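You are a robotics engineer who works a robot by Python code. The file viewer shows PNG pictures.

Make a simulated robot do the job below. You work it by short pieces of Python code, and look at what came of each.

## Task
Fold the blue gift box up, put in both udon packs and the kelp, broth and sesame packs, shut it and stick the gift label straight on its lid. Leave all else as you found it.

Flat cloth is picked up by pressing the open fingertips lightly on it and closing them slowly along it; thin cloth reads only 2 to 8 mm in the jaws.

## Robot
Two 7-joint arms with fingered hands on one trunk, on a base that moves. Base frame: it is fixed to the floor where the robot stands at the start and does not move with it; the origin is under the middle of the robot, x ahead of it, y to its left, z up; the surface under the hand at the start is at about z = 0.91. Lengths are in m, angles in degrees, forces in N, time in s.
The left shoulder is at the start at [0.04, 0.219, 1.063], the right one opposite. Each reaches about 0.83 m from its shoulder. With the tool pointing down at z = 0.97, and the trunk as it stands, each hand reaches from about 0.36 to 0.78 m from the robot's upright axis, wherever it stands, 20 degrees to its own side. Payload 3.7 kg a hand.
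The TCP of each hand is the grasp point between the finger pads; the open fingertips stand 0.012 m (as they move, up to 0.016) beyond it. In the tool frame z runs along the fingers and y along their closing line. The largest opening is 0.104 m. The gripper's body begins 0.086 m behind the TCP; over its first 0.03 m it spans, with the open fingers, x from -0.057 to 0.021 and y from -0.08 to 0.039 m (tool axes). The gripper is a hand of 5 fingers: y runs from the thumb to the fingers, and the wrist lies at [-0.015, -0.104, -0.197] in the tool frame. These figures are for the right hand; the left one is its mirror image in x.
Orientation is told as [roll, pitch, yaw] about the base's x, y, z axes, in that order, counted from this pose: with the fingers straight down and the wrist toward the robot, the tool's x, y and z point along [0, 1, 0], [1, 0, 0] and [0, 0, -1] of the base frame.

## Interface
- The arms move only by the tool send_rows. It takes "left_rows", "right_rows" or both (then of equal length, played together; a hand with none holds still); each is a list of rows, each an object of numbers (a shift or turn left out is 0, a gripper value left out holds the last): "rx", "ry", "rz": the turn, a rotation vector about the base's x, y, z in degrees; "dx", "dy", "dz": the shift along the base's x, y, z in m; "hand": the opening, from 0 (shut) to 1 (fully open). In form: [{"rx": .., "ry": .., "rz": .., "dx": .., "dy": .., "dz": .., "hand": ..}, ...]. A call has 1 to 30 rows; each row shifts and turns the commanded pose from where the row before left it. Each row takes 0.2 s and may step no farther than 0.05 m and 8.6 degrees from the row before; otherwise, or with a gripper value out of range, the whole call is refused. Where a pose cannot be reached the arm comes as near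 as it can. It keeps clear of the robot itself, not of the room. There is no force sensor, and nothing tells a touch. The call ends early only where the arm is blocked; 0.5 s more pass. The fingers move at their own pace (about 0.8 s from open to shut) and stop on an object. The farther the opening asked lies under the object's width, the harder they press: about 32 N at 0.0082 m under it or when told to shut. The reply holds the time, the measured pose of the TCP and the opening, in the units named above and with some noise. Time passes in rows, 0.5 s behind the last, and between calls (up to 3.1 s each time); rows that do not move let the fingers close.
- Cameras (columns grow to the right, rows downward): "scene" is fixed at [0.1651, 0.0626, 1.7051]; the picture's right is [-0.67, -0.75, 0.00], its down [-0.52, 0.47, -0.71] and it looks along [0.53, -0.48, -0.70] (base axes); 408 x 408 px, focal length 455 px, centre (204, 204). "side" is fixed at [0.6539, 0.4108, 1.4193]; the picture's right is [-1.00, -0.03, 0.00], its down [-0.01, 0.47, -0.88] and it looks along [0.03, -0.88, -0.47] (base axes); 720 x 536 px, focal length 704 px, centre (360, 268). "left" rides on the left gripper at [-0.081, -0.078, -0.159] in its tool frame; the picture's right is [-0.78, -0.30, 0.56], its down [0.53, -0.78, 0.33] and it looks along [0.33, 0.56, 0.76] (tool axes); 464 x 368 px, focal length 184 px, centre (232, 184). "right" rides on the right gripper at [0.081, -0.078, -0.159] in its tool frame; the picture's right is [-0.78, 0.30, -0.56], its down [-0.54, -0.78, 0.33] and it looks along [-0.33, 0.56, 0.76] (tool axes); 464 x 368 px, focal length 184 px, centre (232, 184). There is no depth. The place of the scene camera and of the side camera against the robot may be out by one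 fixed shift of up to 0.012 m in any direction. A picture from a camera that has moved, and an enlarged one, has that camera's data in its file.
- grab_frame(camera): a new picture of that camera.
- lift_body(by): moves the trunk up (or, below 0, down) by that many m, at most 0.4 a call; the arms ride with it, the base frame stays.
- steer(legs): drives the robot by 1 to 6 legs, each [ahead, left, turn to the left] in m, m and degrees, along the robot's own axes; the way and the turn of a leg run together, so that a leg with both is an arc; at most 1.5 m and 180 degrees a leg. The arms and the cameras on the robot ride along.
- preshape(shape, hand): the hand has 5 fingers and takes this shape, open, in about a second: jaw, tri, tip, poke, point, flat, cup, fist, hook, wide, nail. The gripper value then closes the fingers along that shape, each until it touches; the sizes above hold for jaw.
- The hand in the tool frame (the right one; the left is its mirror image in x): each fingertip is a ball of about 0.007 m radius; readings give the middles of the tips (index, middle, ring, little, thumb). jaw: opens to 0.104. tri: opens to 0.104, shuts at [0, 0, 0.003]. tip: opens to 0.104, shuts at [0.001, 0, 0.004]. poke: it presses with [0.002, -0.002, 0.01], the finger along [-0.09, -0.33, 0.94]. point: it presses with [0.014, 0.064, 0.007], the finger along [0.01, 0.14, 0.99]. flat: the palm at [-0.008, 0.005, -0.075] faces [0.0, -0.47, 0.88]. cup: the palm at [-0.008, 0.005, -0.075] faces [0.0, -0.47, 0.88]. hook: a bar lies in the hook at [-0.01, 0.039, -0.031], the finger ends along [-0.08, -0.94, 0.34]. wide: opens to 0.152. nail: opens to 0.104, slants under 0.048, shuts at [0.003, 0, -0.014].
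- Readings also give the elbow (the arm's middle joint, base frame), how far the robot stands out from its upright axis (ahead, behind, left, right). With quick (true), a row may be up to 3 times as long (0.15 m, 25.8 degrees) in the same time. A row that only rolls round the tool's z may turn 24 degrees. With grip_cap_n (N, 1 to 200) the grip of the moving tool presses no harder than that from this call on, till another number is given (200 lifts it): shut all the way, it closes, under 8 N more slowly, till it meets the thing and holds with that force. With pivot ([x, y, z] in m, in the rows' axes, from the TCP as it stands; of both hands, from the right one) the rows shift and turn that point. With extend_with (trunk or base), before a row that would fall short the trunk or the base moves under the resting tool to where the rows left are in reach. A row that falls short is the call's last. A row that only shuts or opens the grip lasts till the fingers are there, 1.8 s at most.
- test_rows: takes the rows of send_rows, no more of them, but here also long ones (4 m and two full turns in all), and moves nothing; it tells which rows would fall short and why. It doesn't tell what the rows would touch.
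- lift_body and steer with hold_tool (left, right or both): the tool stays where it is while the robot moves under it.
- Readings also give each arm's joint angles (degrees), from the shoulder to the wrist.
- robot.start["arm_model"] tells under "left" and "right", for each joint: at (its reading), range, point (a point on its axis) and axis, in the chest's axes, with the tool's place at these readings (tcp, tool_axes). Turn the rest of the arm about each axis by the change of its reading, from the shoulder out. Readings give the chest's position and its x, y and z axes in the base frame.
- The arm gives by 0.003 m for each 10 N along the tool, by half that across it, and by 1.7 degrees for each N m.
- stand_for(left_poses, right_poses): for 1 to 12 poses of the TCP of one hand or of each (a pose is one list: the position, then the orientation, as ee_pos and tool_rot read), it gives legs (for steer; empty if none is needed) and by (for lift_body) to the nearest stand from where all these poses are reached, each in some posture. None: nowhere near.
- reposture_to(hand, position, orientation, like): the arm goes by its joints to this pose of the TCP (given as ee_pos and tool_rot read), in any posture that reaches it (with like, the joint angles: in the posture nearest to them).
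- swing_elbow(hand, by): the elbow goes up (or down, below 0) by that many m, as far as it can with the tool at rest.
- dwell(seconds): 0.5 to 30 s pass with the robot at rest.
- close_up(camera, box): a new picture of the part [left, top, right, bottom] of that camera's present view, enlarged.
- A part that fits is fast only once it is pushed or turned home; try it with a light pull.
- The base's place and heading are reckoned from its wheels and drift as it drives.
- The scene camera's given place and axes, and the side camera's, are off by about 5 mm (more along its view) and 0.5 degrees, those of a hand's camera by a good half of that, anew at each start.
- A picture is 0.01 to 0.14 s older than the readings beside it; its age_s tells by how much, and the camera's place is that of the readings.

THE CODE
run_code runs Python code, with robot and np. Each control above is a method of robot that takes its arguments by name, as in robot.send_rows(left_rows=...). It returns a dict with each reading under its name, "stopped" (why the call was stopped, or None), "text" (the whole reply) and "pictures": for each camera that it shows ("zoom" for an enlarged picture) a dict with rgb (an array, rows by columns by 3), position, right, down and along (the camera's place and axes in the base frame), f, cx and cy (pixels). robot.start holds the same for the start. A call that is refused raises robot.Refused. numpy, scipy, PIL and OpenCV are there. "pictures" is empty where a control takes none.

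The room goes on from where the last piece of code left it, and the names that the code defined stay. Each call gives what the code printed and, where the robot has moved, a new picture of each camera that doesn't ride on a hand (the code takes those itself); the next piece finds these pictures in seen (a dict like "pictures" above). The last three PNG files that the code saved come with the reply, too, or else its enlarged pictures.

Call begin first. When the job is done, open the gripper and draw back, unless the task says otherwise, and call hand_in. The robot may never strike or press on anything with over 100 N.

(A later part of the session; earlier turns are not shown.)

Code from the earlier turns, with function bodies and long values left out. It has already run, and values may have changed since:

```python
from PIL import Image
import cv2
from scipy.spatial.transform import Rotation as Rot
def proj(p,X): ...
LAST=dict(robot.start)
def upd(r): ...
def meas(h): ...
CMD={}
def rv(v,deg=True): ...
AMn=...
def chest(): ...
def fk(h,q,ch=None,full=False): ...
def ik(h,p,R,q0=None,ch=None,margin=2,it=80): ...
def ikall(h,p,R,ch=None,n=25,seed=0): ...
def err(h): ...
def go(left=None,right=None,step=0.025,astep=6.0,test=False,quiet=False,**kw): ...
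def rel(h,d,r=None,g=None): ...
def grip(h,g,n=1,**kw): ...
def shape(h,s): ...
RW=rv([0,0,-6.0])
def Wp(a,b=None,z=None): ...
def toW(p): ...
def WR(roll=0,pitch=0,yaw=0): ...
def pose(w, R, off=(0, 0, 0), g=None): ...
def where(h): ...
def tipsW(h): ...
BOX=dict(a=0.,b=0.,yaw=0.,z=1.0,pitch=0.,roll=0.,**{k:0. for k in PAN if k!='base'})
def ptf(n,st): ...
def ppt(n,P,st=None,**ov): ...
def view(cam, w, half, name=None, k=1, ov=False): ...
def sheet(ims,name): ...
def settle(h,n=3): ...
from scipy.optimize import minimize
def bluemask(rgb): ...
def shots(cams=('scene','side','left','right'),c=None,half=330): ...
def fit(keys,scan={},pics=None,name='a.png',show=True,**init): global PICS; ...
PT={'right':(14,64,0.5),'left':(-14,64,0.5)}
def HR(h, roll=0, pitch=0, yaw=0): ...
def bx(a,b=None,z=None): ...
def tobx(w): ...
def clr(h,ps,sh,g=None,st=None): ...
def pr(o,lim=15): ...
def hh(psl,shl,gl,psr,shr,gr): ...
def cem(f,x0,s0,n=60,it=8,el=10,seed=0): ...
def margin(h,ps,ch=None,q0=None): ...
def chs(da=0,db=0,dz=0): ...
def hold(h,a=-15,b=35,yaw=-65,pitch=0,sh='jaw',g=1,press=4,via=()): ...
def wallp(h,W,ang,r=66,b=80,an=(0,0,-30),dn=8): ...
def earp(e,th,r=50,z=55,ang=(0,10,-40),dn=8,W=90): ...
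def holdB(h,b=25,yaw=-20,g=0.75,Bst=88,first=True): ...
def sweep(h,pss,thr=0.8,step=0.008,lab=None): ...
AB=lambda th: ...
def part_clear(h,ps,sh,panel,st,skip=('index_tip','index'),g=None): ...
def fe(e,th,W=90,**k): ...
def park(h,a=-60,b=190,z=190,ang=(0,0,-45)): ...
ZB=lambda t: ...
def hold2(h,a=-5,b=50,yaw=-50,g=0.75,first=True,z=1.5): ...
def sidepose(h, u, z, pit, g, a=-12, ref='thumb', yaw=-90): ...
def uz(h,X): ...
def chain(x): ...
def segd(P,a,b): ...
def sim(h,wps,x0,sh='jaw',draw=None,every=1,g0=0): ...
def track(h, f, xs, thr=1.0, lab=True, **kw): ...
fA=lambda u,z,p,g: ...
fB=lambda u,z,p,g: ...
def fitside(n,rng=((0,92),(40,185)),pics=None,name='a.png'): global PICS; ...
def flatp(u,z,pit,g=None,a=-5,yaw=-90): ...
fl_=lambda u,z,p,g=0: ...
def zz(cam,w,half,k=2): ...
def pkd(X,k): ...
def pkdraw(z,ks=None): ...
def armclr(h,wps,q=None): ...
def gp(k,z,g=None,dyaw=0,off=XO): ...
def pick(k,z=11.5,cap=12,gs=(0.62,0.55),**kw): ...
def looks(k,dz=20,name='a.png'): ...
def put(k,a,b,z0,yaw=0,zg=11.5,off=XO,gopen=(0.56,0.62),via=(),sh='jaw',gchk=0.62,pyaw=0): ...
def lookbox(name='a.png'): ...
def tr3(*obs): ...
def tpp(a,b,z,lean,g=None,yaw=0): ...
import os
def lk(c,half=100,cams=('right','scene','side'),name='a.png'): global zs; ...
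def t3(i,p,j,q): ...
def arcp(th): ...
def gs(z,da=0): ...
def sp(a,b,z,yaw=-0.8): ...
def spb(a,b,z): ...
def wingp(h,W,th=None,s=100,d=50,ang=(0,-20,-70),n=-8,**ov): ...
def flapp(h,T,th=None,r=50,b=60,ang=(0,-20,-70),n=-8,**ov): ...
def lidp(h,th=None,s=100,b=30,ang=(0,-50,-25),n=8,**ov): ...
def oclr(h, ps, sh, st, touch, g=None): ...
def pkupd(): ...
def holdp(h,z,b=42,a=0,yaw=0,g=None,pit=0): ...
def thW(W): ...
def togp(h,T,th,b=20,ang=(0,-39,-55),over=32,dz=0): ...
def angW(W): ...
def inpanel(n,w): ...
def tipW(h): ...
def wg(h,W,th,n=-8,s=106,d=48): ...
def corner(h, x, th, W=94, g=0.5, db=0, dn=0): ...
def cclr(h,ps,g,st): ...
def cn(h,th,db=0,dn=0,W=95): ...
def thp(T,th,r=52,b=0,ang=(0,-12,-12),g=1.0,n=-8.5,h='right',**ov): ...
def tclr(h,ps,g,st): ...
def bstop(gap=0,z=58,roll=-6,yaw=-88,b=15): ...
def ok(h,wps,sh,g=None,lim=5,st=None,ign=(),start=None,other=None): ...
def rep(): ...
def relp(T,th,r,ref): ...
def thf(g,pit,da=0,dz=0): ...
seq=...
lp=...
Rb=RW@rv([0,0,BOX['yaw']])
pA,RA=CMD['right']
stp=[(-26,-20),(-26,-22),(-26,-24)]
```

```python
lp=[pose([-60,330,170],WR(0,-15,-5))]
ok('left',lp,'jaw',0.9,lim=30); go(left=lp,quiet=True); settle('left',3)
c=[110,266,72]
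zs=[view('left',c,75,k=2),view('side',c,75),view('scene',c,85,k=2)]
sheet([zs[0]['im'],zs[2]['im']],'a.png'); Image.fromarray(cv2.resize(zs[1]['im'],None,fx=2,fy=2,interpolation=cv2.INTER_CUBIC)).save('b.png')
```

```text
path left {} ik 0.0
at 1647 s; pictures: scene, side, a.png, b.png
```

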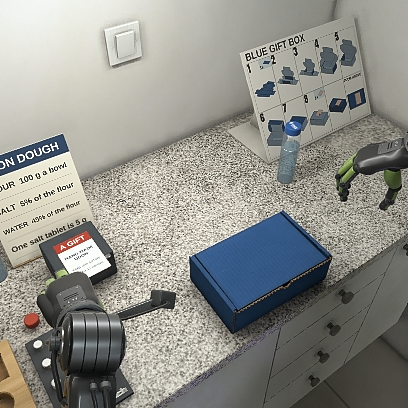

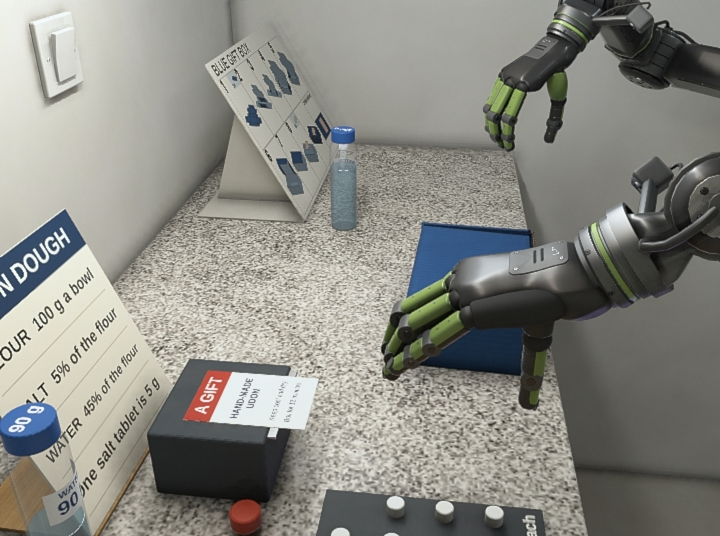

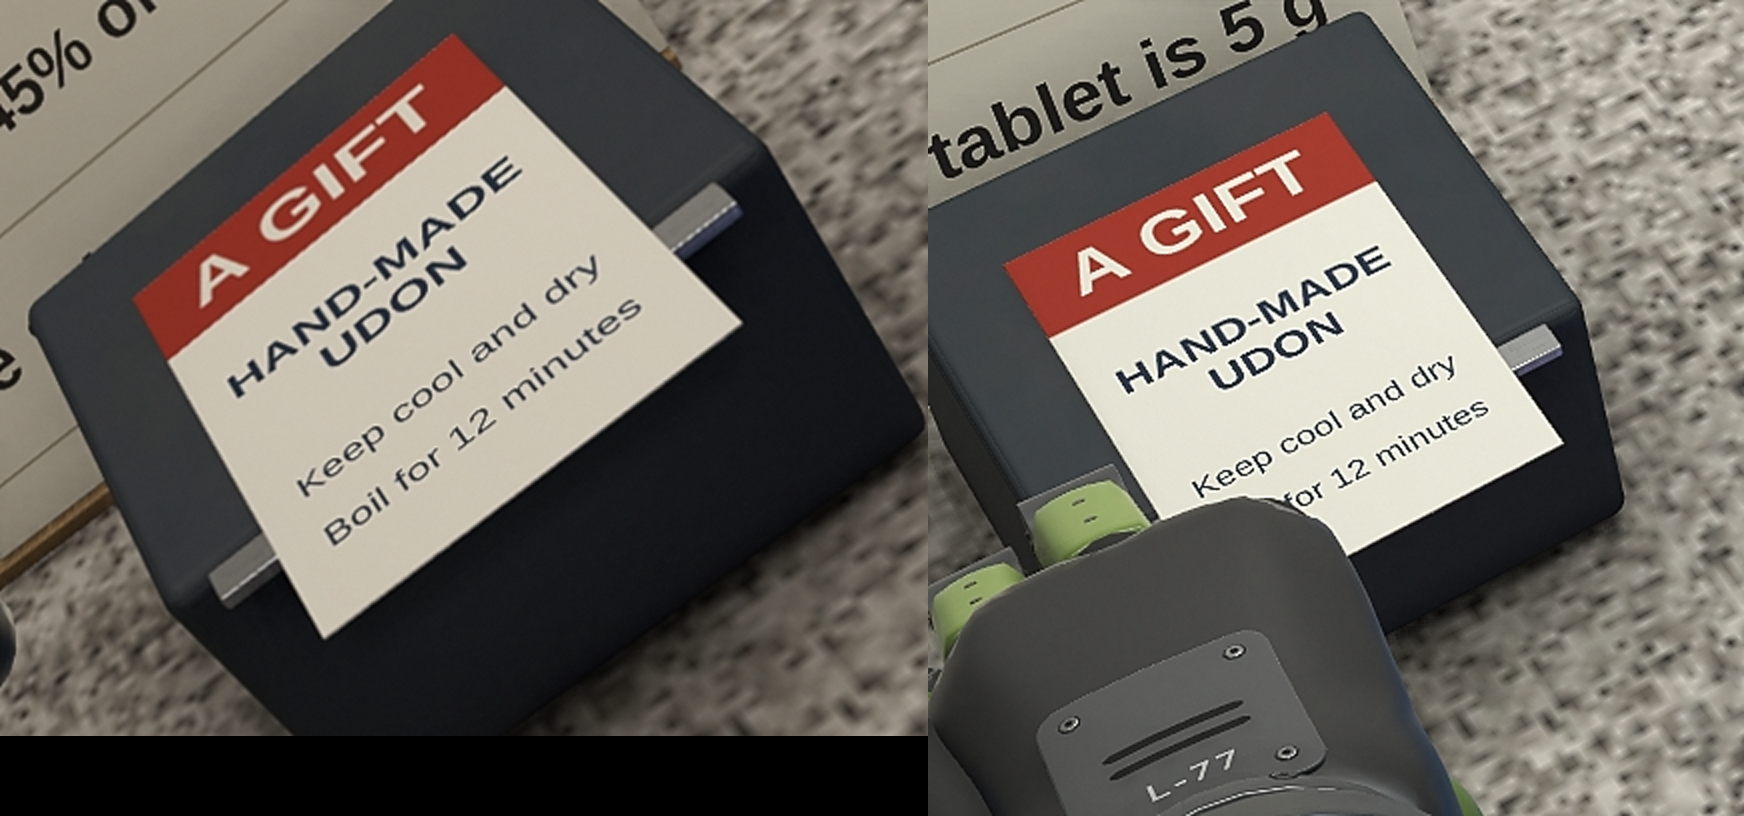

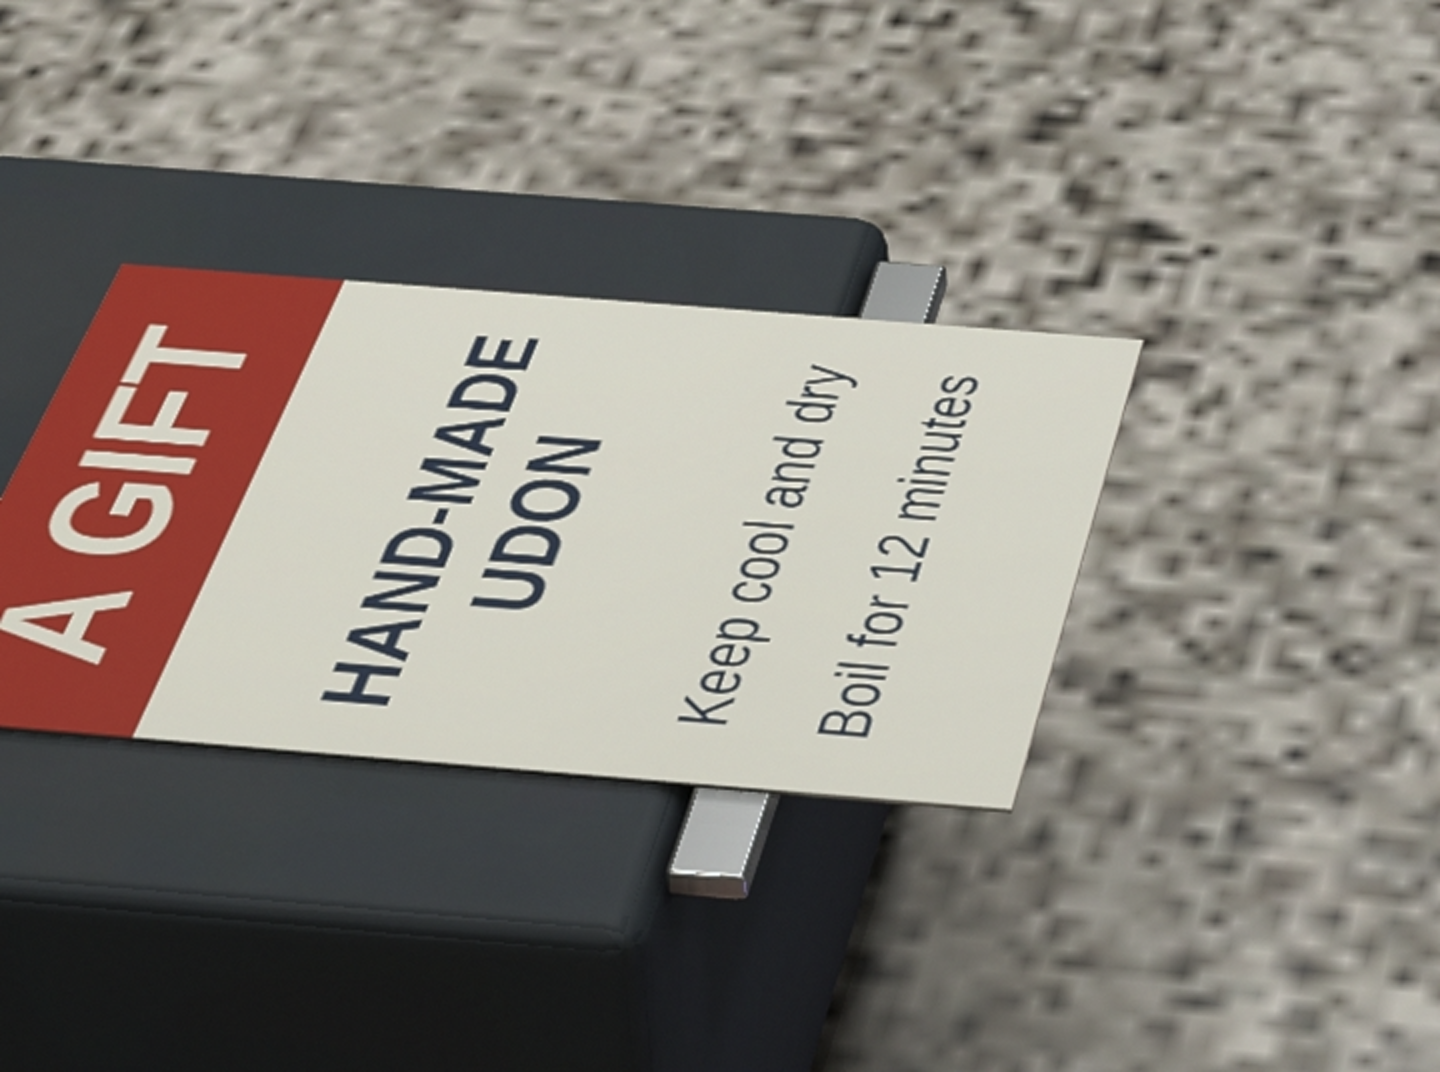

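```python
Lc,Sd,Sc=zs
for nm,obs in {'FR':[(Lc,454,33),(Sd,124,264),(Sc,399,112)],'NR':[(Lc,743,323),(Sd,1143,340),(Sc,636,442)],'NL':[(Lc,324,640),(Sd,1012,809)],'FL':[(Lc,132,299),(Sc,75,264)],'barR':[(Lc,738,203),(Sd,945,267),(Sc,632,347)],'barL':[(Lc,222,598),(Sd,745,877)]}.items():
    w,e=tr3(*[(p,u/2,v/2) for p,u,v in obs]); print(nm,np.round(w,1),round(e,1))
print(toW(chest()[0]),np.round(toW(np.array(LAST['left_elbow']))))
print(AMn['left']['rng'].tolist())
```

```text
FR [185.  232.5  76.3] 1.0
NR [ 72.  231.7  76.2] 0.9
NL [ 71.7 307.3  76.3] 0.6
FL [182.7 307.8  78.3] 0.7
barR [ 96.  220.3  75.2] 0.9
barL [ 95.7 318.8  75.5] 0.8
[-606.36610351  -18.34329317  253.69938127] [-446.  492.  204.]
[[-66.0, 170.0], [-23.0, 147.0], [-147.0, 147.0], [2.0, 144.0], [-164.0, 164.0], [-115.0, 115.0], [-172.0, 172.0]]
at 1647 s; pictures: none, as the robot has not moved
```

```python
src='''
RUP=np.array([[0,0,1],[-1,0,0],[0,-1,0.]])   # columns: tool x,y,z in W for a palm-up hand pointing ahead
def LR(yaw=0,tilt=0,gy=0,roll=0):
    # label frame: yaw, tilt (far end down), roll; gy: hand yaw within the label's plane
    return RW@rv([0,0,yaw])@rv([0,tilt,0])@rv([roll,0,0])@rv([0,0,gy])@RUP
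'''
open('lib9.py','a').write(src); exec(src)
print(np.linalg.det(RUP))
def best(h,ps,ch=None,n=14):
    o=ikall(h,ps[0],ps[1],ch,n=n); return [(round(m),np.round(q).astype(int).tolist()) for m,q in o[:2]]
for gy in (0,-20,-40):
    pk=pose([83,270,76],LR(0,0,gy),(0,0,3.5)); pl=pose(bx(-38,-20,79+42),LR(BOX['yaw'],24,gy),(0,0,3.5))
    print(gy,'pick',best('left',pk)); print('   place',best('left',pl))
print(LAST['left_joint angles'])
```

```text
1.0
0 pick [(49, [86, 51, -98, 91, 39, -46, -114]), (40, [62, 48, -63, 91, 35, -56, -132])]
   place [(16, [90, 11, -82, 107, 63, -99, -90]), (8, [146, -12, -139, 107, -67, 33, 92])]
-20 pick [(20, [44, -3, 28, 85, 14, -85, 137]), (20, [38, 19, 2, 85, -144, 75, -20])]
   place [(30, [100, 24, -93, 114, 72, -71, -103]), (22, [76, 20, -67, 114, 59, -93, -113])]
-40 pick [(67, [70, 54, -71, 69, -72, 43, -39]), (37, [45, 27, -1, 69, -121, 78, -43])]
   place [(30, [65, 26, -54, 114, 67, -84, -139]), (30, [101, 34, -98, 114, 84, -51, -130])]
[59.8, 68.8, -37.4, 107.4, 62.8, -69.4, 27.4]
at 1647 s; pictures: none, as the robot has not moved
```

```python
GY=-12
def lab(a,b,z,yaw=0,tilt=0,roll=0,g=None): return pose([a,b,z],LR(yaw,tilt,GY,roll),(-1,0,3.5),g)
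pre=lab(-30,275,190)
qa=np.array(LAST['left_joint angles']); qb,e=ik('left',pre[0],pre[1],[80,55,-85,105,45,-50,-115]); print(np.round(qb),e)
for nm,ps in (('pick',lab(84,269.5,76)),('place',pose(bx(-44,-20,79+35),LR(BOX['yaw'],20,GY),(-1,0,3.5)))):
    q,e=ik('left',ps[0],ps[1],qb); print(nm,np.round(q),e,pr(clr('left',ps,'tip',0.2),25))
mid=lab(-30,275,230)
qm,e=ik('left',mid[0],mid[1],qb)
wps=[]
for t in np.linspace(0,1,9)[1:]:
    p,R=fk('left',qa+(qm-qa)*t); w=toW(p); w2=np.array([-60,330,200])*(1-t)+np.array([-30,275,230])*t
    print(np.round(w),end=' '); wps.append((Wp(w2),R))
ok('left',wps,'tip',0.3,lim=30); print(armclr('left',wps))
go(left=wps,test=True);
```

```text
[  92.   72.  -84.  117.   60.  -54. -137.] 1.0811336772503438e-05
pick [  81.   55.  -90.   89.   53.  -36. -139.] 0.00011506167586036653 {'disp': (4, 'index_tip'), 'tray': (16, 'palm')}
place [ 91.  19. -86. 116.  60. -87. -95.] 1.1176050394745615e-06 {'F': (7, 'index'), 'lid': (7, 'index'), 'T': (8, 'index')}
[-64. 334. 168.] [-60. 336. 173.] [-54. 336. 182.] [-47. 332. 193.] [-40. 324. 205.] [-35. 311. 216.] [-32. 294. 225.] [-34. 275. 230.] path left {} ik 0.1 
{}
every row is in reach
left fingertips at the last pose, as now bent (base frame): [[0.62, -0.103, 1.089], [0.614, -0.119, 1.088], [0.607, -0.134, 1.087], [0.585, -0.143, 1.089], [0.618, -0.108, 1.197]]
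at 1647 s; pictures: scene, side
```

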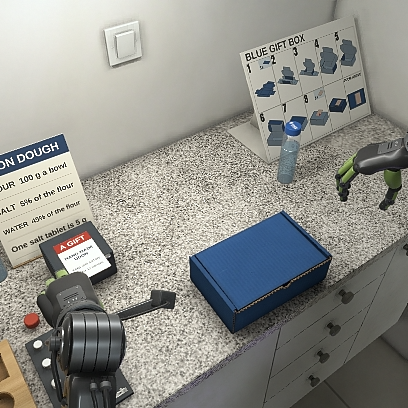

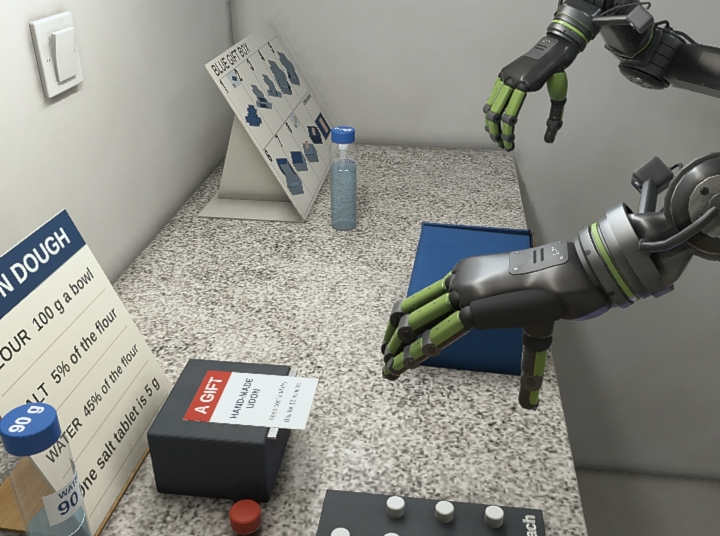

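```python
go(left=rel('left',[0,0,0.04]),quiet=True); shape('left','tip'); grip('left',0.2,2)
go(left=wps,quiet=True,astep=7); where('left')
for g in (0,0.2):
    grip('left',g,2,grip_cap_n=8); F=np.mean([(upd(robot.dwell(seconds=0.5)),LAST['left_fingertips'])[1] for _ in range(4)],0); print(g,np.round(F*1000,1)[[0,1,4]].tolist(),LAST['left_gripper_width'])
path=[lab(10,270,130),lab(40,269.5,80)]
ok('left',path,'tip',0.2,lim=10); print(armclr('left',path))
go(left=path,quiet=True,step=0.02); settle('left',4); go(left=lab(52,269.5,76),quiet=True); where('left'); print(np.round(tipsW('left'),1)[[0,4]])
lk([75,270,70],80,cams=('side','left','scene'),name='c.png')
```

```text
left W [-31.1 276.9 229.7] [  13.4   89.3 -178.5] err [-1.1  1.9 -0.3] [0.1 0.7 0.1] q [76.5, 69.0, -58.2, 115.2, 64.4, -65.4, -144.1] w 0.0216
0 [[-0.8, 5.2, 4.0], [8.8, -1.8, -57.6], [0.4, -3.7, 3.0]] 0.0
0.2 [[-0.2, 16.8, 4.3], [9.5, -3.6, -47.4], [-0.1, -17.5, 3.1]] 0.0212
path left {'tray': (20, 'palm')} ik 0.0 
{}
<string>:14: UserWarning: Gimbal lock detected. Setting third angle to zero since it is not possible to uniquely determine all angles.
left W [ 48.1 269.5  75.2] [-167.6   90.     0. ] err [-0.3  0.3 -0.8] [ 0.  -0.  -0.4] q [63.2, 58.4, -66.4, 97.7, 48.4, -45.2, -144.0] w 0.0212
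[[ 52.3 268.8  58.4]
 [ 51.1 269.   92.7]]
at 1670 s; pictures: scene, side, c.png
```

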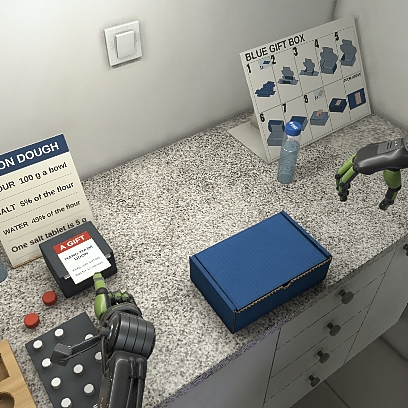

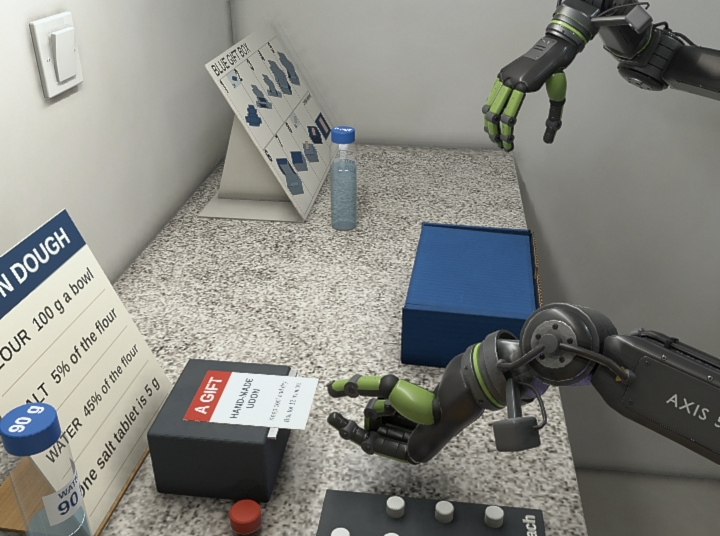

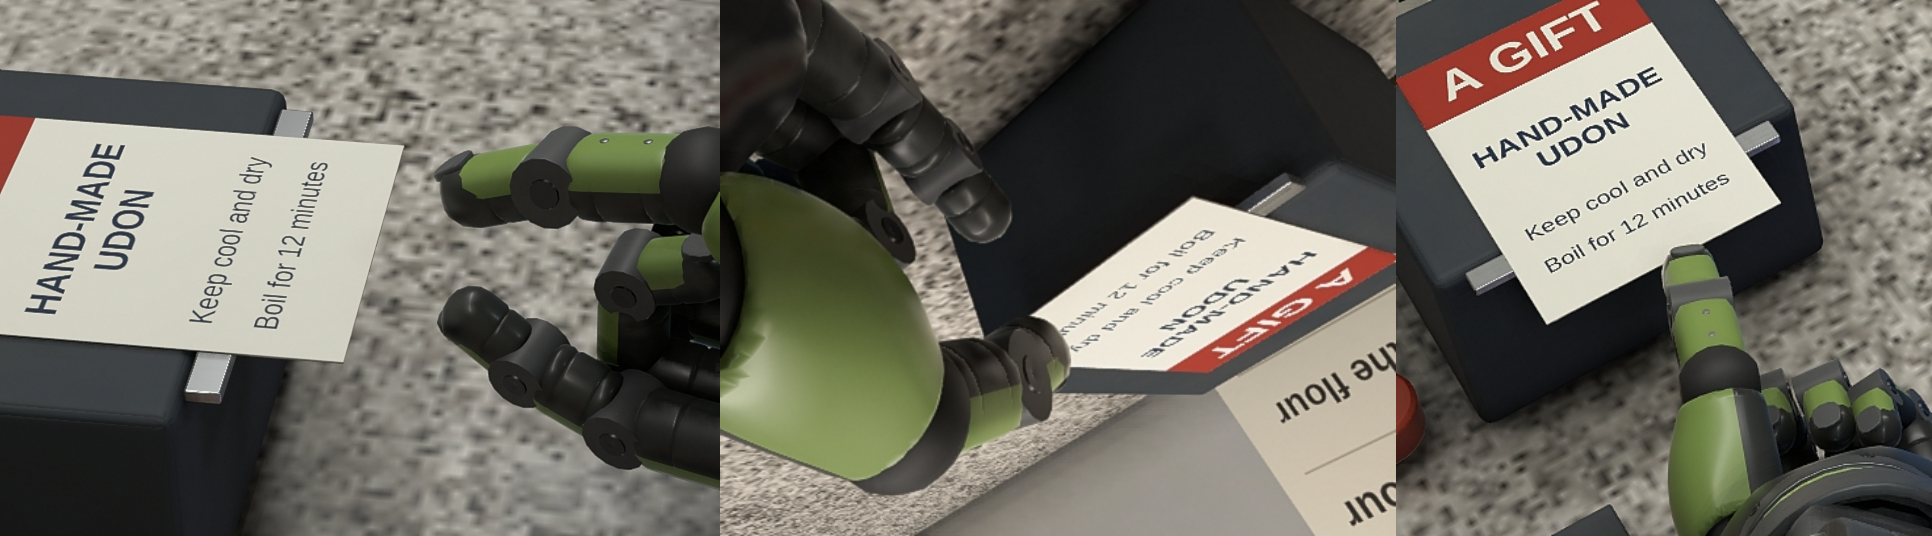

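```python
go(left=lab(83.5,269.8,77.2),quiet=True,step=0.008); print(np.round(tipsW('left'),1)[[0,4]])
grip('left',0.12,1,grip_cap_n=8); grip('left',0.06,1,grip_cap_n=8); grip('left',0,3,grip_cap_n=8); print(LAST['left_gripper_width'],np.round(tipsW('left'),1)[[0,4]],err('left'))
lk([110,270,76],85,cams=('side','left','scene'),name='c.png')
```

```text
[[ 82.  270.4  59.2]
 [ 80.8 270.5  93.5]]
0.0083 [[ 80.5 271.9  70. ]
 [ 79.3 271.7  81.3]] (array([-2.1,  1.8, -1.5]), array([ 0., -0., -0.]))
at 1676 s; pictures: scene, side, c.png
```

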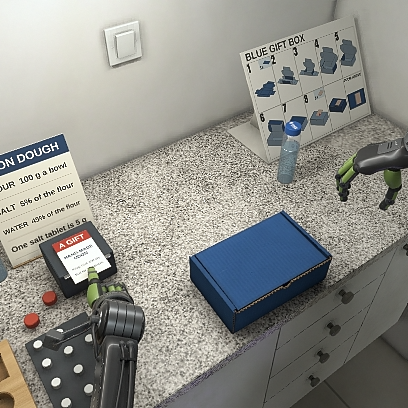

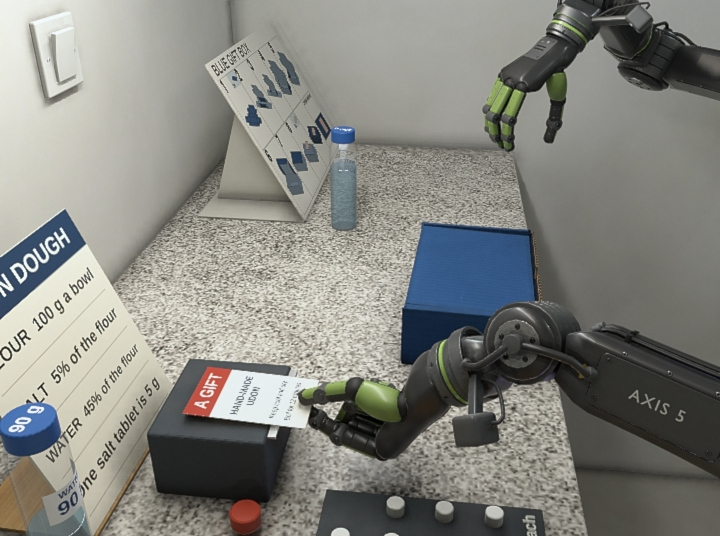

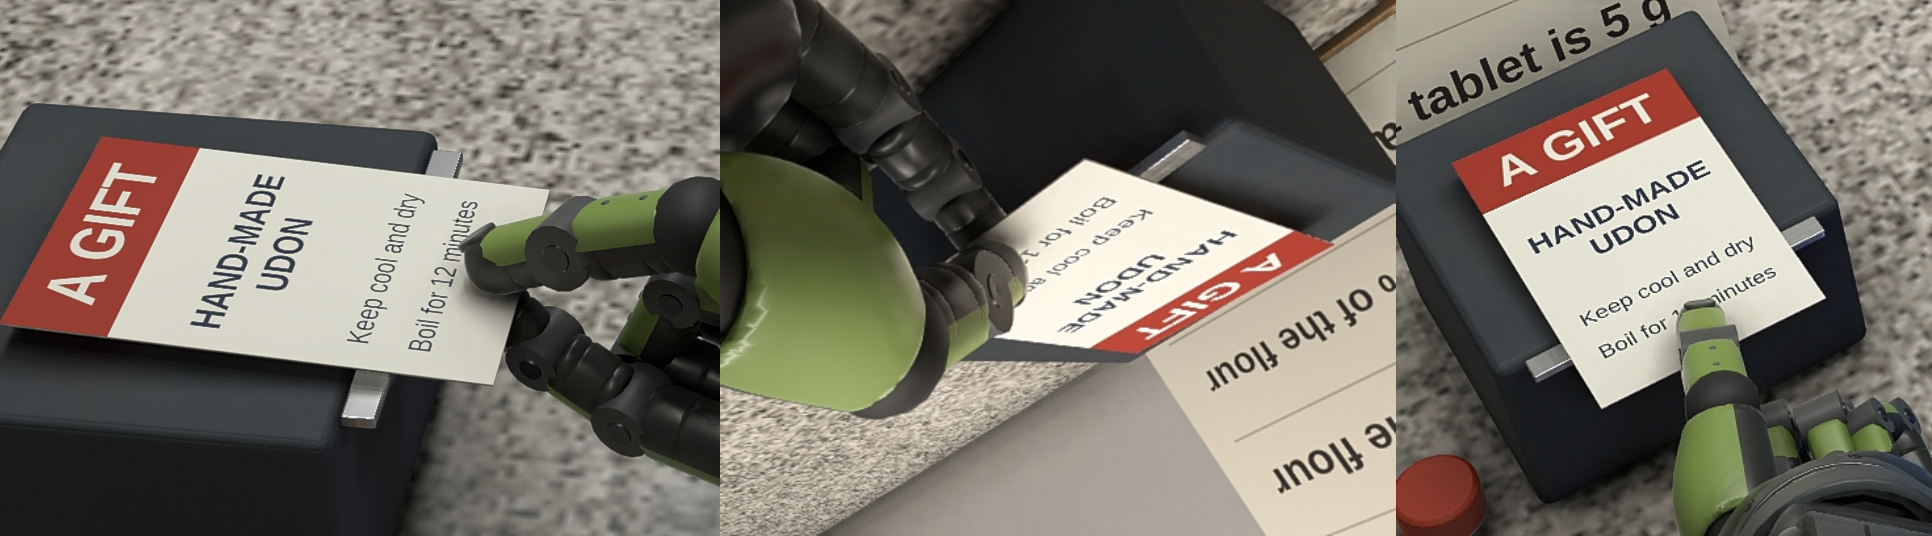

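```python
go(left=[lab(83,269.8,83),lab(75,269.8,95),lab(40,265,115),lab(0,240,125)],quiet=True,step=0.008); print(LAST['left_gripper_width'],err('left'))
src='''
LL,LW=113.0,75.5
def lpts(R,t,P): return np.asarray(P,float)@R.T+t
LC=np.array([[LL/2,LW/2,0],[LL/2,-LW/2,0],[-LL/2,-LW/2,0],[-LL/2,LW/2,0]])
def lsamp():
    S=[];D=[]
    segs=list(zip(LC,np.roll(LC,-1,0)))+[(np.array([LL/2-RED,LW/2,0]),np.array([LL/2-RED,-LW/2,0]))]
    for a,b in segs:
        L=np.linalg.norm(b-a); t=(np.arange(int(L/2))+.5)/int(L/2); S.append(a+np.outer(t,b-a)); D.append(np.tile((b-a)/L,(len(t),1)))
    return np.vstack(S),np.vstack(D)
RED=24.8
def lprep(p):
    f=np.asarray(p['rgb']).astype(np.float32); r,g,b=f[...,0],f[...,1],f[...,2]
    red=np.clip(((r-g)/(r+g+20)-0.15)/0.15,0,1); L=np.log(g+25); bl=bluemask(f)
    ch=np.stack([red*1.0,L*1.0,bl*1.0],-1); ch=cv2.GaussianBlur(ch,(0,0),0.8)
    gx=cv2.Sobel(ch,cv2.CV_32F,1,0)/8*6; gy=cv2.Sobel(ch,cv2.CV_32F,0,1)/8*6
    xx=(gx*gx).sum(-1);yy=(gy*gy).sum(-1);xy=(gx*gy).sum(-1); n=xx+yy; s=1/(n+1.0)
    T=np.stack([(xx-yy)*s,2*xy*s,n*s],-1).astype(np.float32); p['GL']={sg:cv2.GaussianBlur(T,(0,0),sg)*sg for sg in (1.0,3.0,8.0)}; return p
def lscore(R,t,pics,sg):
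    S,D=lsamp(); X=lpts(R,t,S); Y=lpts(R,t,S+D); tot=0
    for p in pics:
        u=proj(p,Wp(X)); d=proj(p,Wp(Y))-u; d/=np.linalg.norm(d,axis=1)[:,None]+1e-9
        g=cv2.remap(p['GL'][sg],(u[:,0:1]-.5).astype(np.float32),(u[:,1:2]-.5).astype(np.float32),cv2.INTER_LINEAR)[:,0]
        tot+=np.maximum(g[:,0]*(d[:,1]**2-d[:,0]**2)+g[:,1]*(-2*d[:,0]*d[:,1])-0.2*g[:,2],0).sum()
    return tot
def lfit(R,t,cams=('side','scene','left'),pics=None,name='a.png',half=85,sgs=(8.0,3.0,1.0),free=(0,1,2,3,4,5)):
    global LP
    LP=pics=pics or [lprep(view(c,t,half)) for c in cams]; free=list(free)
    for sg in sgs:
        def mk(x):
            y=np.zeros(6); y[free]=x; return R@rv(y[3:]),t+y[:3]
        r=minimize(lambda x:-lscore(*mk(x),pics,sg),np.zeros(len(free)),method='Powell',bounds=[(-1.2*sg-1,1.2*sg+1)]*len(free),options=dict(xtol=0.03,ftol=1e-4)); R,t=mk(r.x)
    ims=[]
    for p in pics:
        im=np.ascontiguousarray(np.asarray(p['rgb']).astype(np.uint8)).copy(); k=600/im.shape[0]; im=cv2.resize(im,None,fx=k,fy=k,interpolation=cv2.INTER_CUBIC)
        for u in proj(p,Wp(lpts(R,t,lsamp()[0][::2])))*k-.5: cv2.circle(im,(int(u[0]*16),int(u[1]*16)),18,(0,255,0),-1,cv2.LINE_AA,4)
        ims.append(im)
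    sheet(ims,name); e=Rot.from_matrix(R).as_euler('xyz',degrees=True)
    print('label centre',np.round(t,1),'roll,tilt,yaw',np.round(e,2),'score',round(-r.fun))
    return R,t
def handT(h='left',n=3):
    P=[];Q=[]
    for i in range(n):
        upd(robot.dwell(seconds=0.5)); p,R=meas(h)[:2]; P.append(toW(p)); Q.append(RW.T@R)
    return Rot.from_matrix(Q).mean().as_matrix(),np.mean(P,0)
'''
open('lib9.py','a').write(src); exec(src)
Rh,th_=handT()
Rl,tl=lfit(rv([0,-4,0]),np.array([0+47,240-2,125+3.]))
LH=(Rh.T@Rl,Rh.T@(tl-th_)); print(np.round(LH[1],1))
```

```text
0.0084 (array([-2.4, -0.3, -1.4]), array([ 0. , -0. , -0.2]))
label centre [ 44.1 239.3 126.3] roll,tilt,yaw [ 2.02 -3.37  0.54] score 207
[-10.6  -2.6  49. ]
at 1681 s; pictures: scene, side
```

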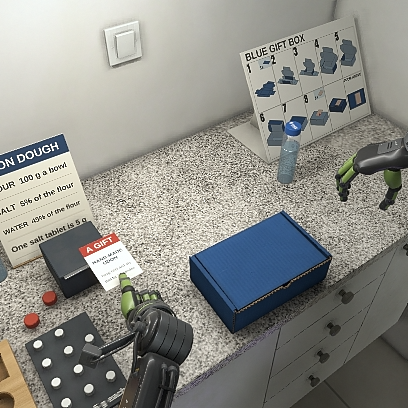

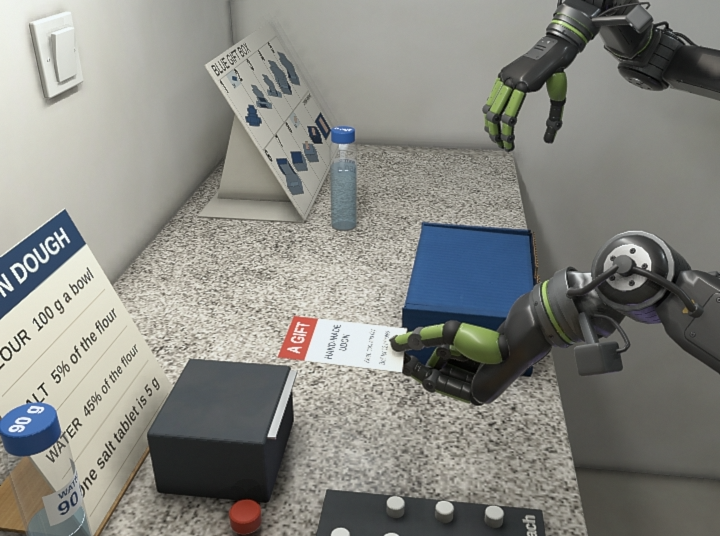

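View /workspace/a.png

```text
The path /workspace/a.png does not exist. Please provide a valid path.
```

```python
print(os.getcwd())
Rl,tl=lfit(Rl,tl,pics=LP,name='lab.png',sgs=(1.0,))
def lidplane():
    R,t=ptf('lid',BOX); return R,t
print('lid top z at a=+56, -56:',[round(float(ppt('lid',[153.5+s,0,-1.2])[2]),1) for s in (17,130)], np.round(tobx(ppt('lid',[[153.5,0,0],[301,0,0]])),1))
def placep(tilt,dz=0,da=0,db=0,dyaw=0,droll=0,zl=79.3,LH_=None):
    # far edge of the label at box a=+56.5+da, b=-20+db, dz over the lid
    Rr,tr=LH_ or LH; R=rv([0,0,BOX['yaw']+dyaw])@rv([0,tilt,0])@rv([droll,0,0]); t=bx(LA+LL/2+da,LB+db,zl+dz)-R@np.array([LL/2,0,0])
    Rh=R@Rr.T; return (Wp(t-Rh@tr),RW@Rh),(R,t)
LA,LB=0.0,-20.0
for tilt in (12,16,20):
    ps,_=placep(tilt); q,e=ik('left',ps[0],ps[1]); print(tilt,np.round(q),round(e*1000,1),pr(clr('left',ps,'tip',0.0),20),pr(clr('left',ps,'tip',0.15),20))
```

```text
/workdir/runs/start0
label centre [ 44.1 239.3 126.3] roll,tilt,yaw [ 2.03 -3.36  0.55] score 207
lid top z at a=+56, -56: [79.5, 78.7] [[ 73.2   0.   78.5]
 [-74.2  -0.   77.4]]
12 [  72.   18.  -72.  120.   42.  -98. -103.] 0.1 {'F': (-2, 'index'), 'lid': (-1, 'index'), 'T': (-1, 'index')} {'F': (-6, 'index'), 'lid': (-6, 'index'), 'T': (-6, 'index')}
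16 [  74.   17.  -70.  117.   49.  -98. -104.] 0.1 {'F': (7, 'index'), 'lid': (8, 'index'), 'T': (8, 'index')} {'F': (2, 'index'), 'lid': (2, 'index'), 'T': (3, 'index')}
20 [  76.   17.  -68.  114.   55.  -98. -105.] 0.2 {'F': (16, 'middle'), 'lid': (16, 'index'), 'T': (17, 'middle')} {'F': (12, 'index'), 'lid': (11, 'index'), 'T': (12, 'index')}
at 1681 s; pictures: none, as the robot has not moved
```

View /workdir/runs/start0/lab.png

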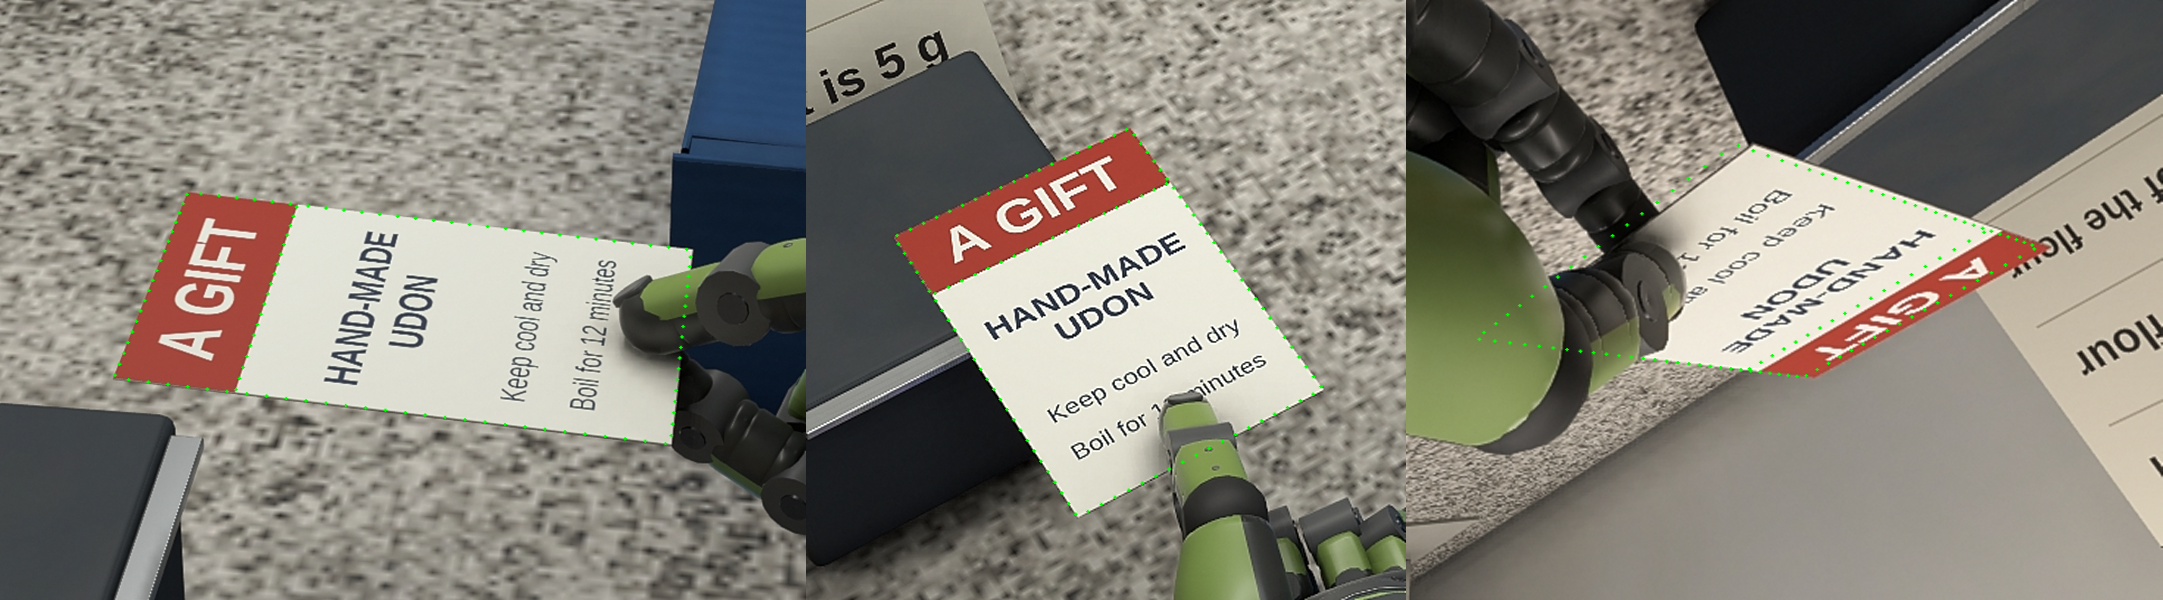

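```python
TL=17.5
shape('right','point')
def pinp(a,b,z,ang=(0,-5,-72)): return pose(bx(a,b,z),HR('right',*ang),PT['right'])
rp=[pinp(40,-130,170)]
ok('right',rp,'point',lim=20)
lp=[lab(-60,170,160,tilt=8),placep(TL,dz=55,db=60)[0],placep(TL,dz=20)[0]]
ok('left',lp,'tip',0.0,lim=15,other=(rp[-1],'point',None)); print(armclr('left',lp))
print(hh(placep(TL)[0],'tip',0.15,pinp(44,-20,90),'point',None),round(margin('right',pinp(44,-20,90))[0]))
go(right=rp,quiet=True); go(left=lp,quiet=True,step=0.015,astep=3); print(LAST['left_gripper_width'])
for hh_ in ('left','right'): settle(hh_,4)
import lib_dummy if False else None
```

```text
Traceback (most recent call last):
  File "code264", line 11
    import lib_dummy if False else None
                     ^^
SyntaxError: invalid syntax
at 1681 s; pictures: none, as the robot has not moved
```

```python
TL=17.5
shape('right','point')
def pinp(a,b,z,ang=(0,-5,-72)): return pose(bx(a,b,z),HR('right',*ang),PT['right'])
rp=[pinp(40,-130,170)]
ok('right',rp,'point',lim=20)
lp=[lab(-60,170,160,tilt=8),placep(TL,dz=55,db=60)[0],placep(TL,dz=20)[0]]
ok('left',lp,'tip',0.0,lim=15,other=(rp[-1],'point',None)); print(armclr('left',lp))
print(hh(placep(TL)[0],'tip',0.15,pinp(44,-20,90),'point',None),round(margin('right',pinp(44,-20,90))[0]))
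go(right=rp,quiet=True); go(left=lp,quiet=True,step=0.015,astep=3); print(LAST['left_gripper_width'])
for hh_ in ('left','right'): settle(hh_,4)
def sheet(ims,name):
    H=max(i.shape[0] for i in ims); im=np.hstack([np.pad(i,((0,H-i.shape[0]),(0,0),(0,0))) for i in ims])
    if im.shape[1]>1900: im=cv2.resize(im,None,fx=1900/im.shape[1],fy=1900/im.shape[1],interpolation=cv2.INTER_AREA)
    Image.fromarray(im).save(name)
fit(['a','b','yaw'],pics=shots(half=200),name='b.png')
Rh,th_=handT()
Rl,tl=lfit(Rh@LH[0],th_+Rh@LH[1],cams=('side','scene','right'),sgs=(3.0,1.0),name='a.png')
print('in box',np.round(tobx(tl),1),'far corners',np.round(tobx(lpts(Rl,tl,LC[:2])),1))
```

```text
path right {} ik 0.0 
path left {} ik 0.2 (126, 'thumb_tip', 'index_tip')
{}
(60, 'thumb_tip', 'thumb_tip') 55
0.0084
BOX {'a': -82.0, 'b': -25.8, 'yaw': -2.6, 'F': 90.2, 'B': 92.0, 'FL': 94.1, 'FR': 97.3, 'BL': 94.2, 'BR': 91.5, 'lid': 88.4, 'WL': 88, 'WR': 88, 'T': 88, 'L': 88.0, 'SL': 88.8, 'IL': 89.3, 'R': 90.0, 'SR': 89.8, 'IR': 89.9}
label centre [-82.1 -45.7 115. ] roll,tilt,yaw [ 0.21 16.47 -2.76] score 278
in box [  0.7 -19.8 115. ] far corners [[ 55.1  17.8  99.1]
 [ 54.8 -57.7  98.8]]
at 1697 s; pictures: scene, side, b.png, a.png
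```

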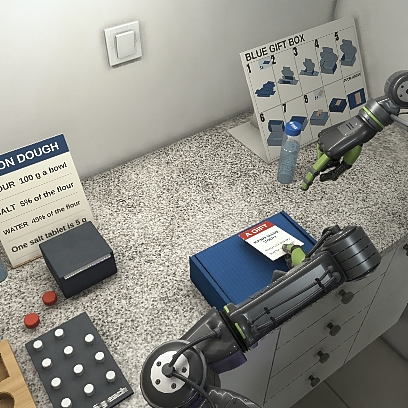

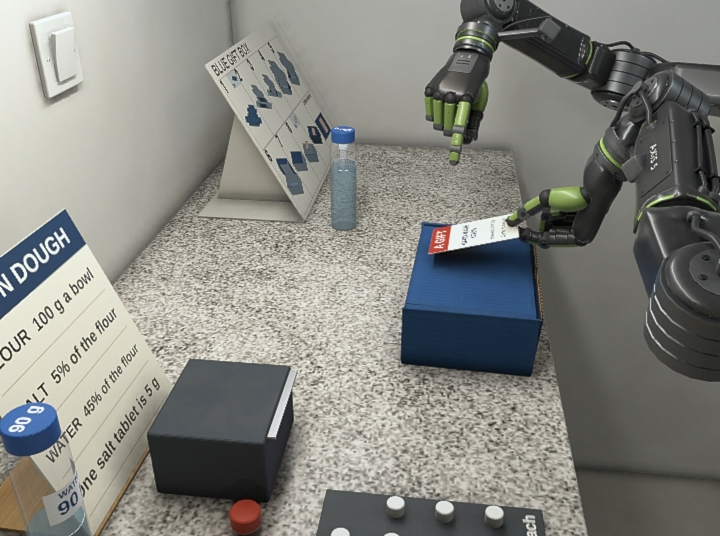

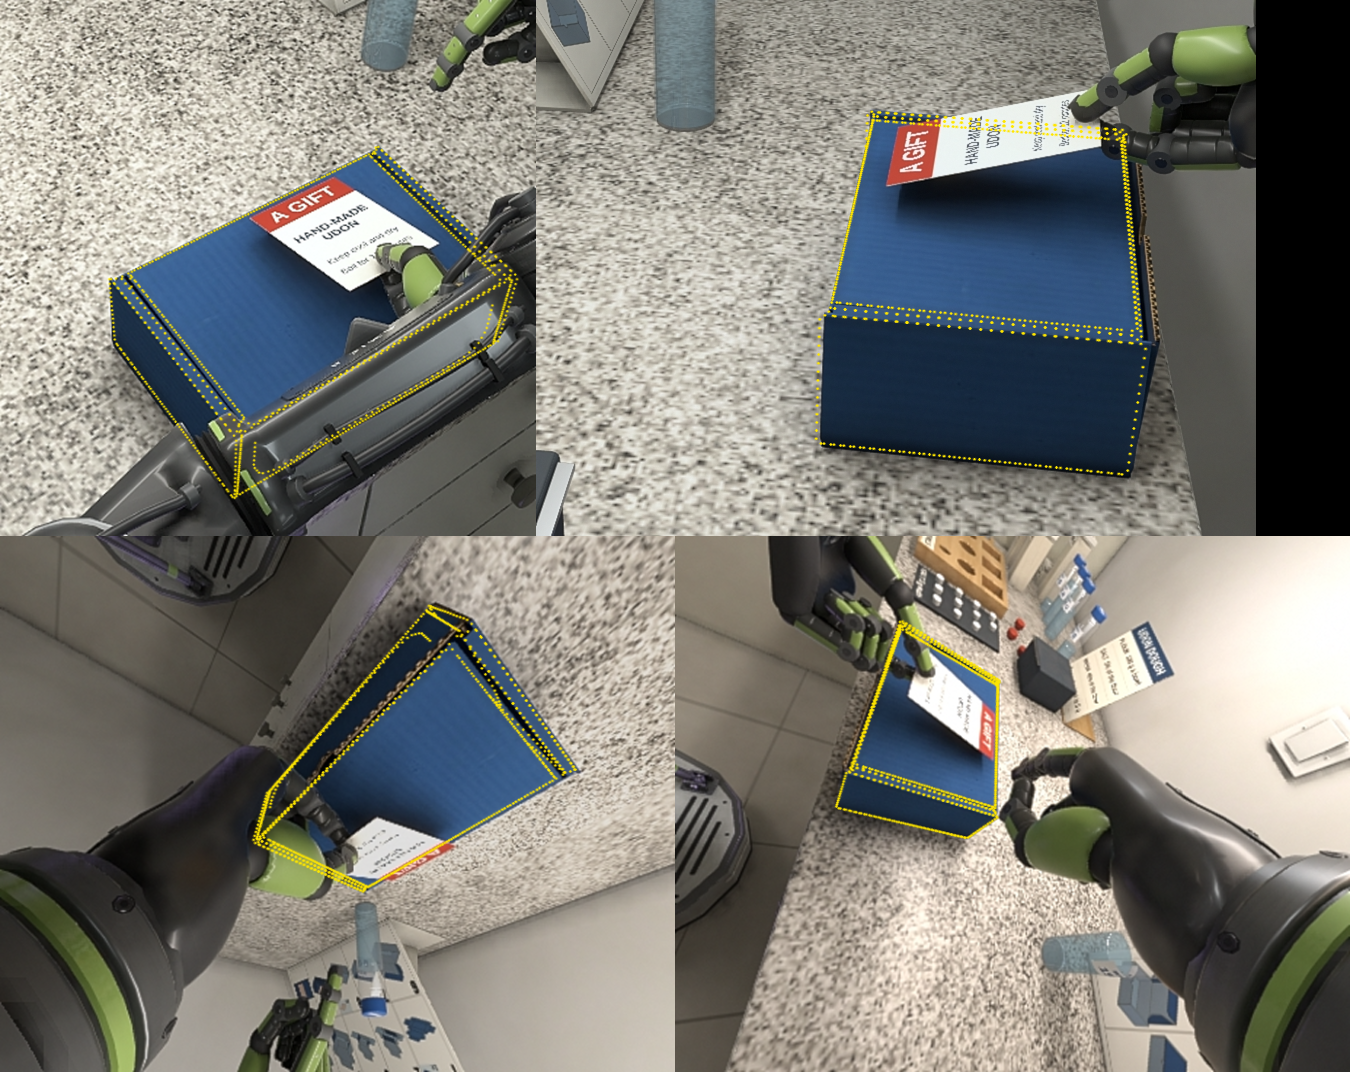

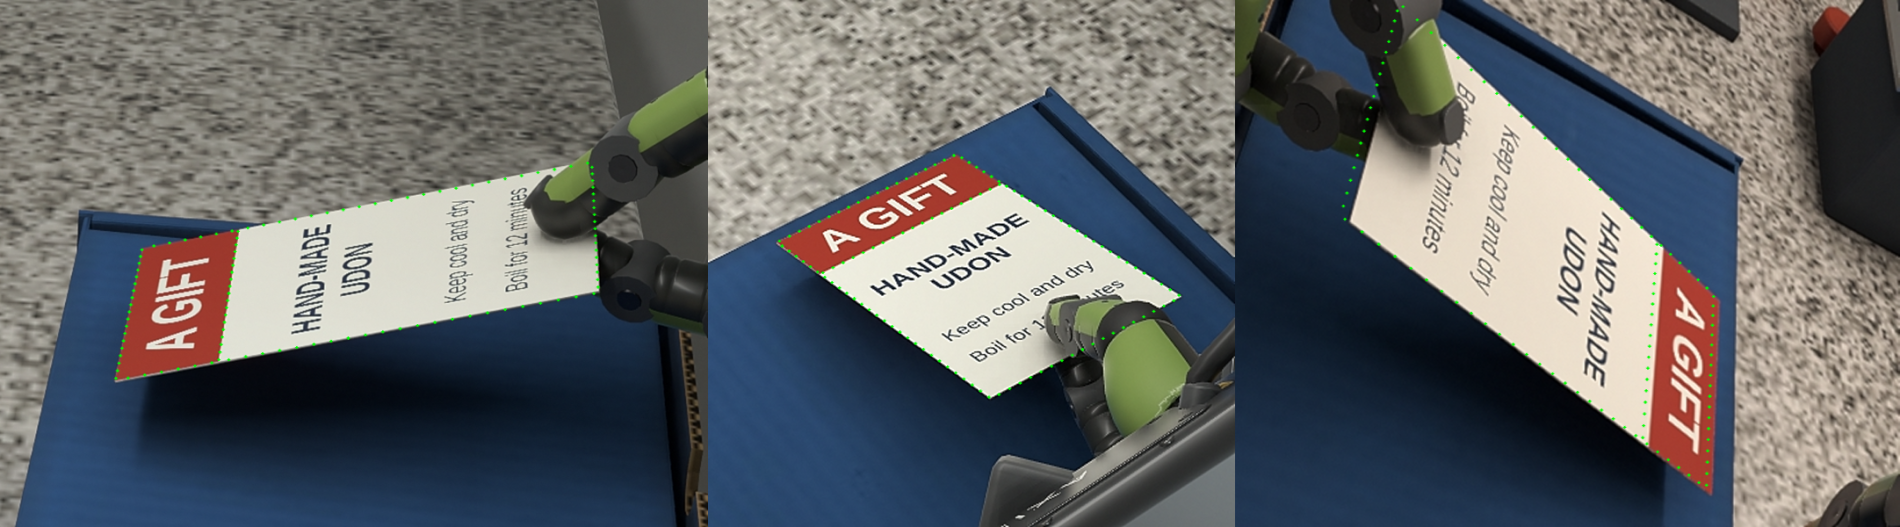

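```python
Rb=RW@rv([0,0,BOX['yaw']])
go(left=[rel('left',Rb@np.array([0.0012,0,-0.012])),rel('left',Rb@np.array([0.0012,0,-0.0195]))],quiet=True,step=0.004); print(err('left'),LAST['left_gripper_width'])
Rl,tl=lfit(Rl,tl+[1.2,0,-19.5],cams=('side','scene','right'),sgs=(3.0,1.0),name='a.png')
print('in box',np.round(tobx(tl),1),'far corners',np.round(tobx(lpts(Rl,tl,LC[:2])),1),np.round(tobx(tipsW('left'))[[0,4]],1))
```

```text
(array([-0.8, -0. , -0.7]), array([0., 0., 0.])) 0.0084
label centre [-79.8 -46.   95.9] roll,tilt,yaw [-0.1  15.69 -2.88] score 287
in box [  3.1 -20.   95.9] far corners [[ 57.7  17.5  80.6]
 [ 57.4 -58.   80.7]] [[-45.1 -19.4 104.8]
 [-42.2 -19.2 115.8]]
at 1698 s; pictures: scene, side, a.png
```

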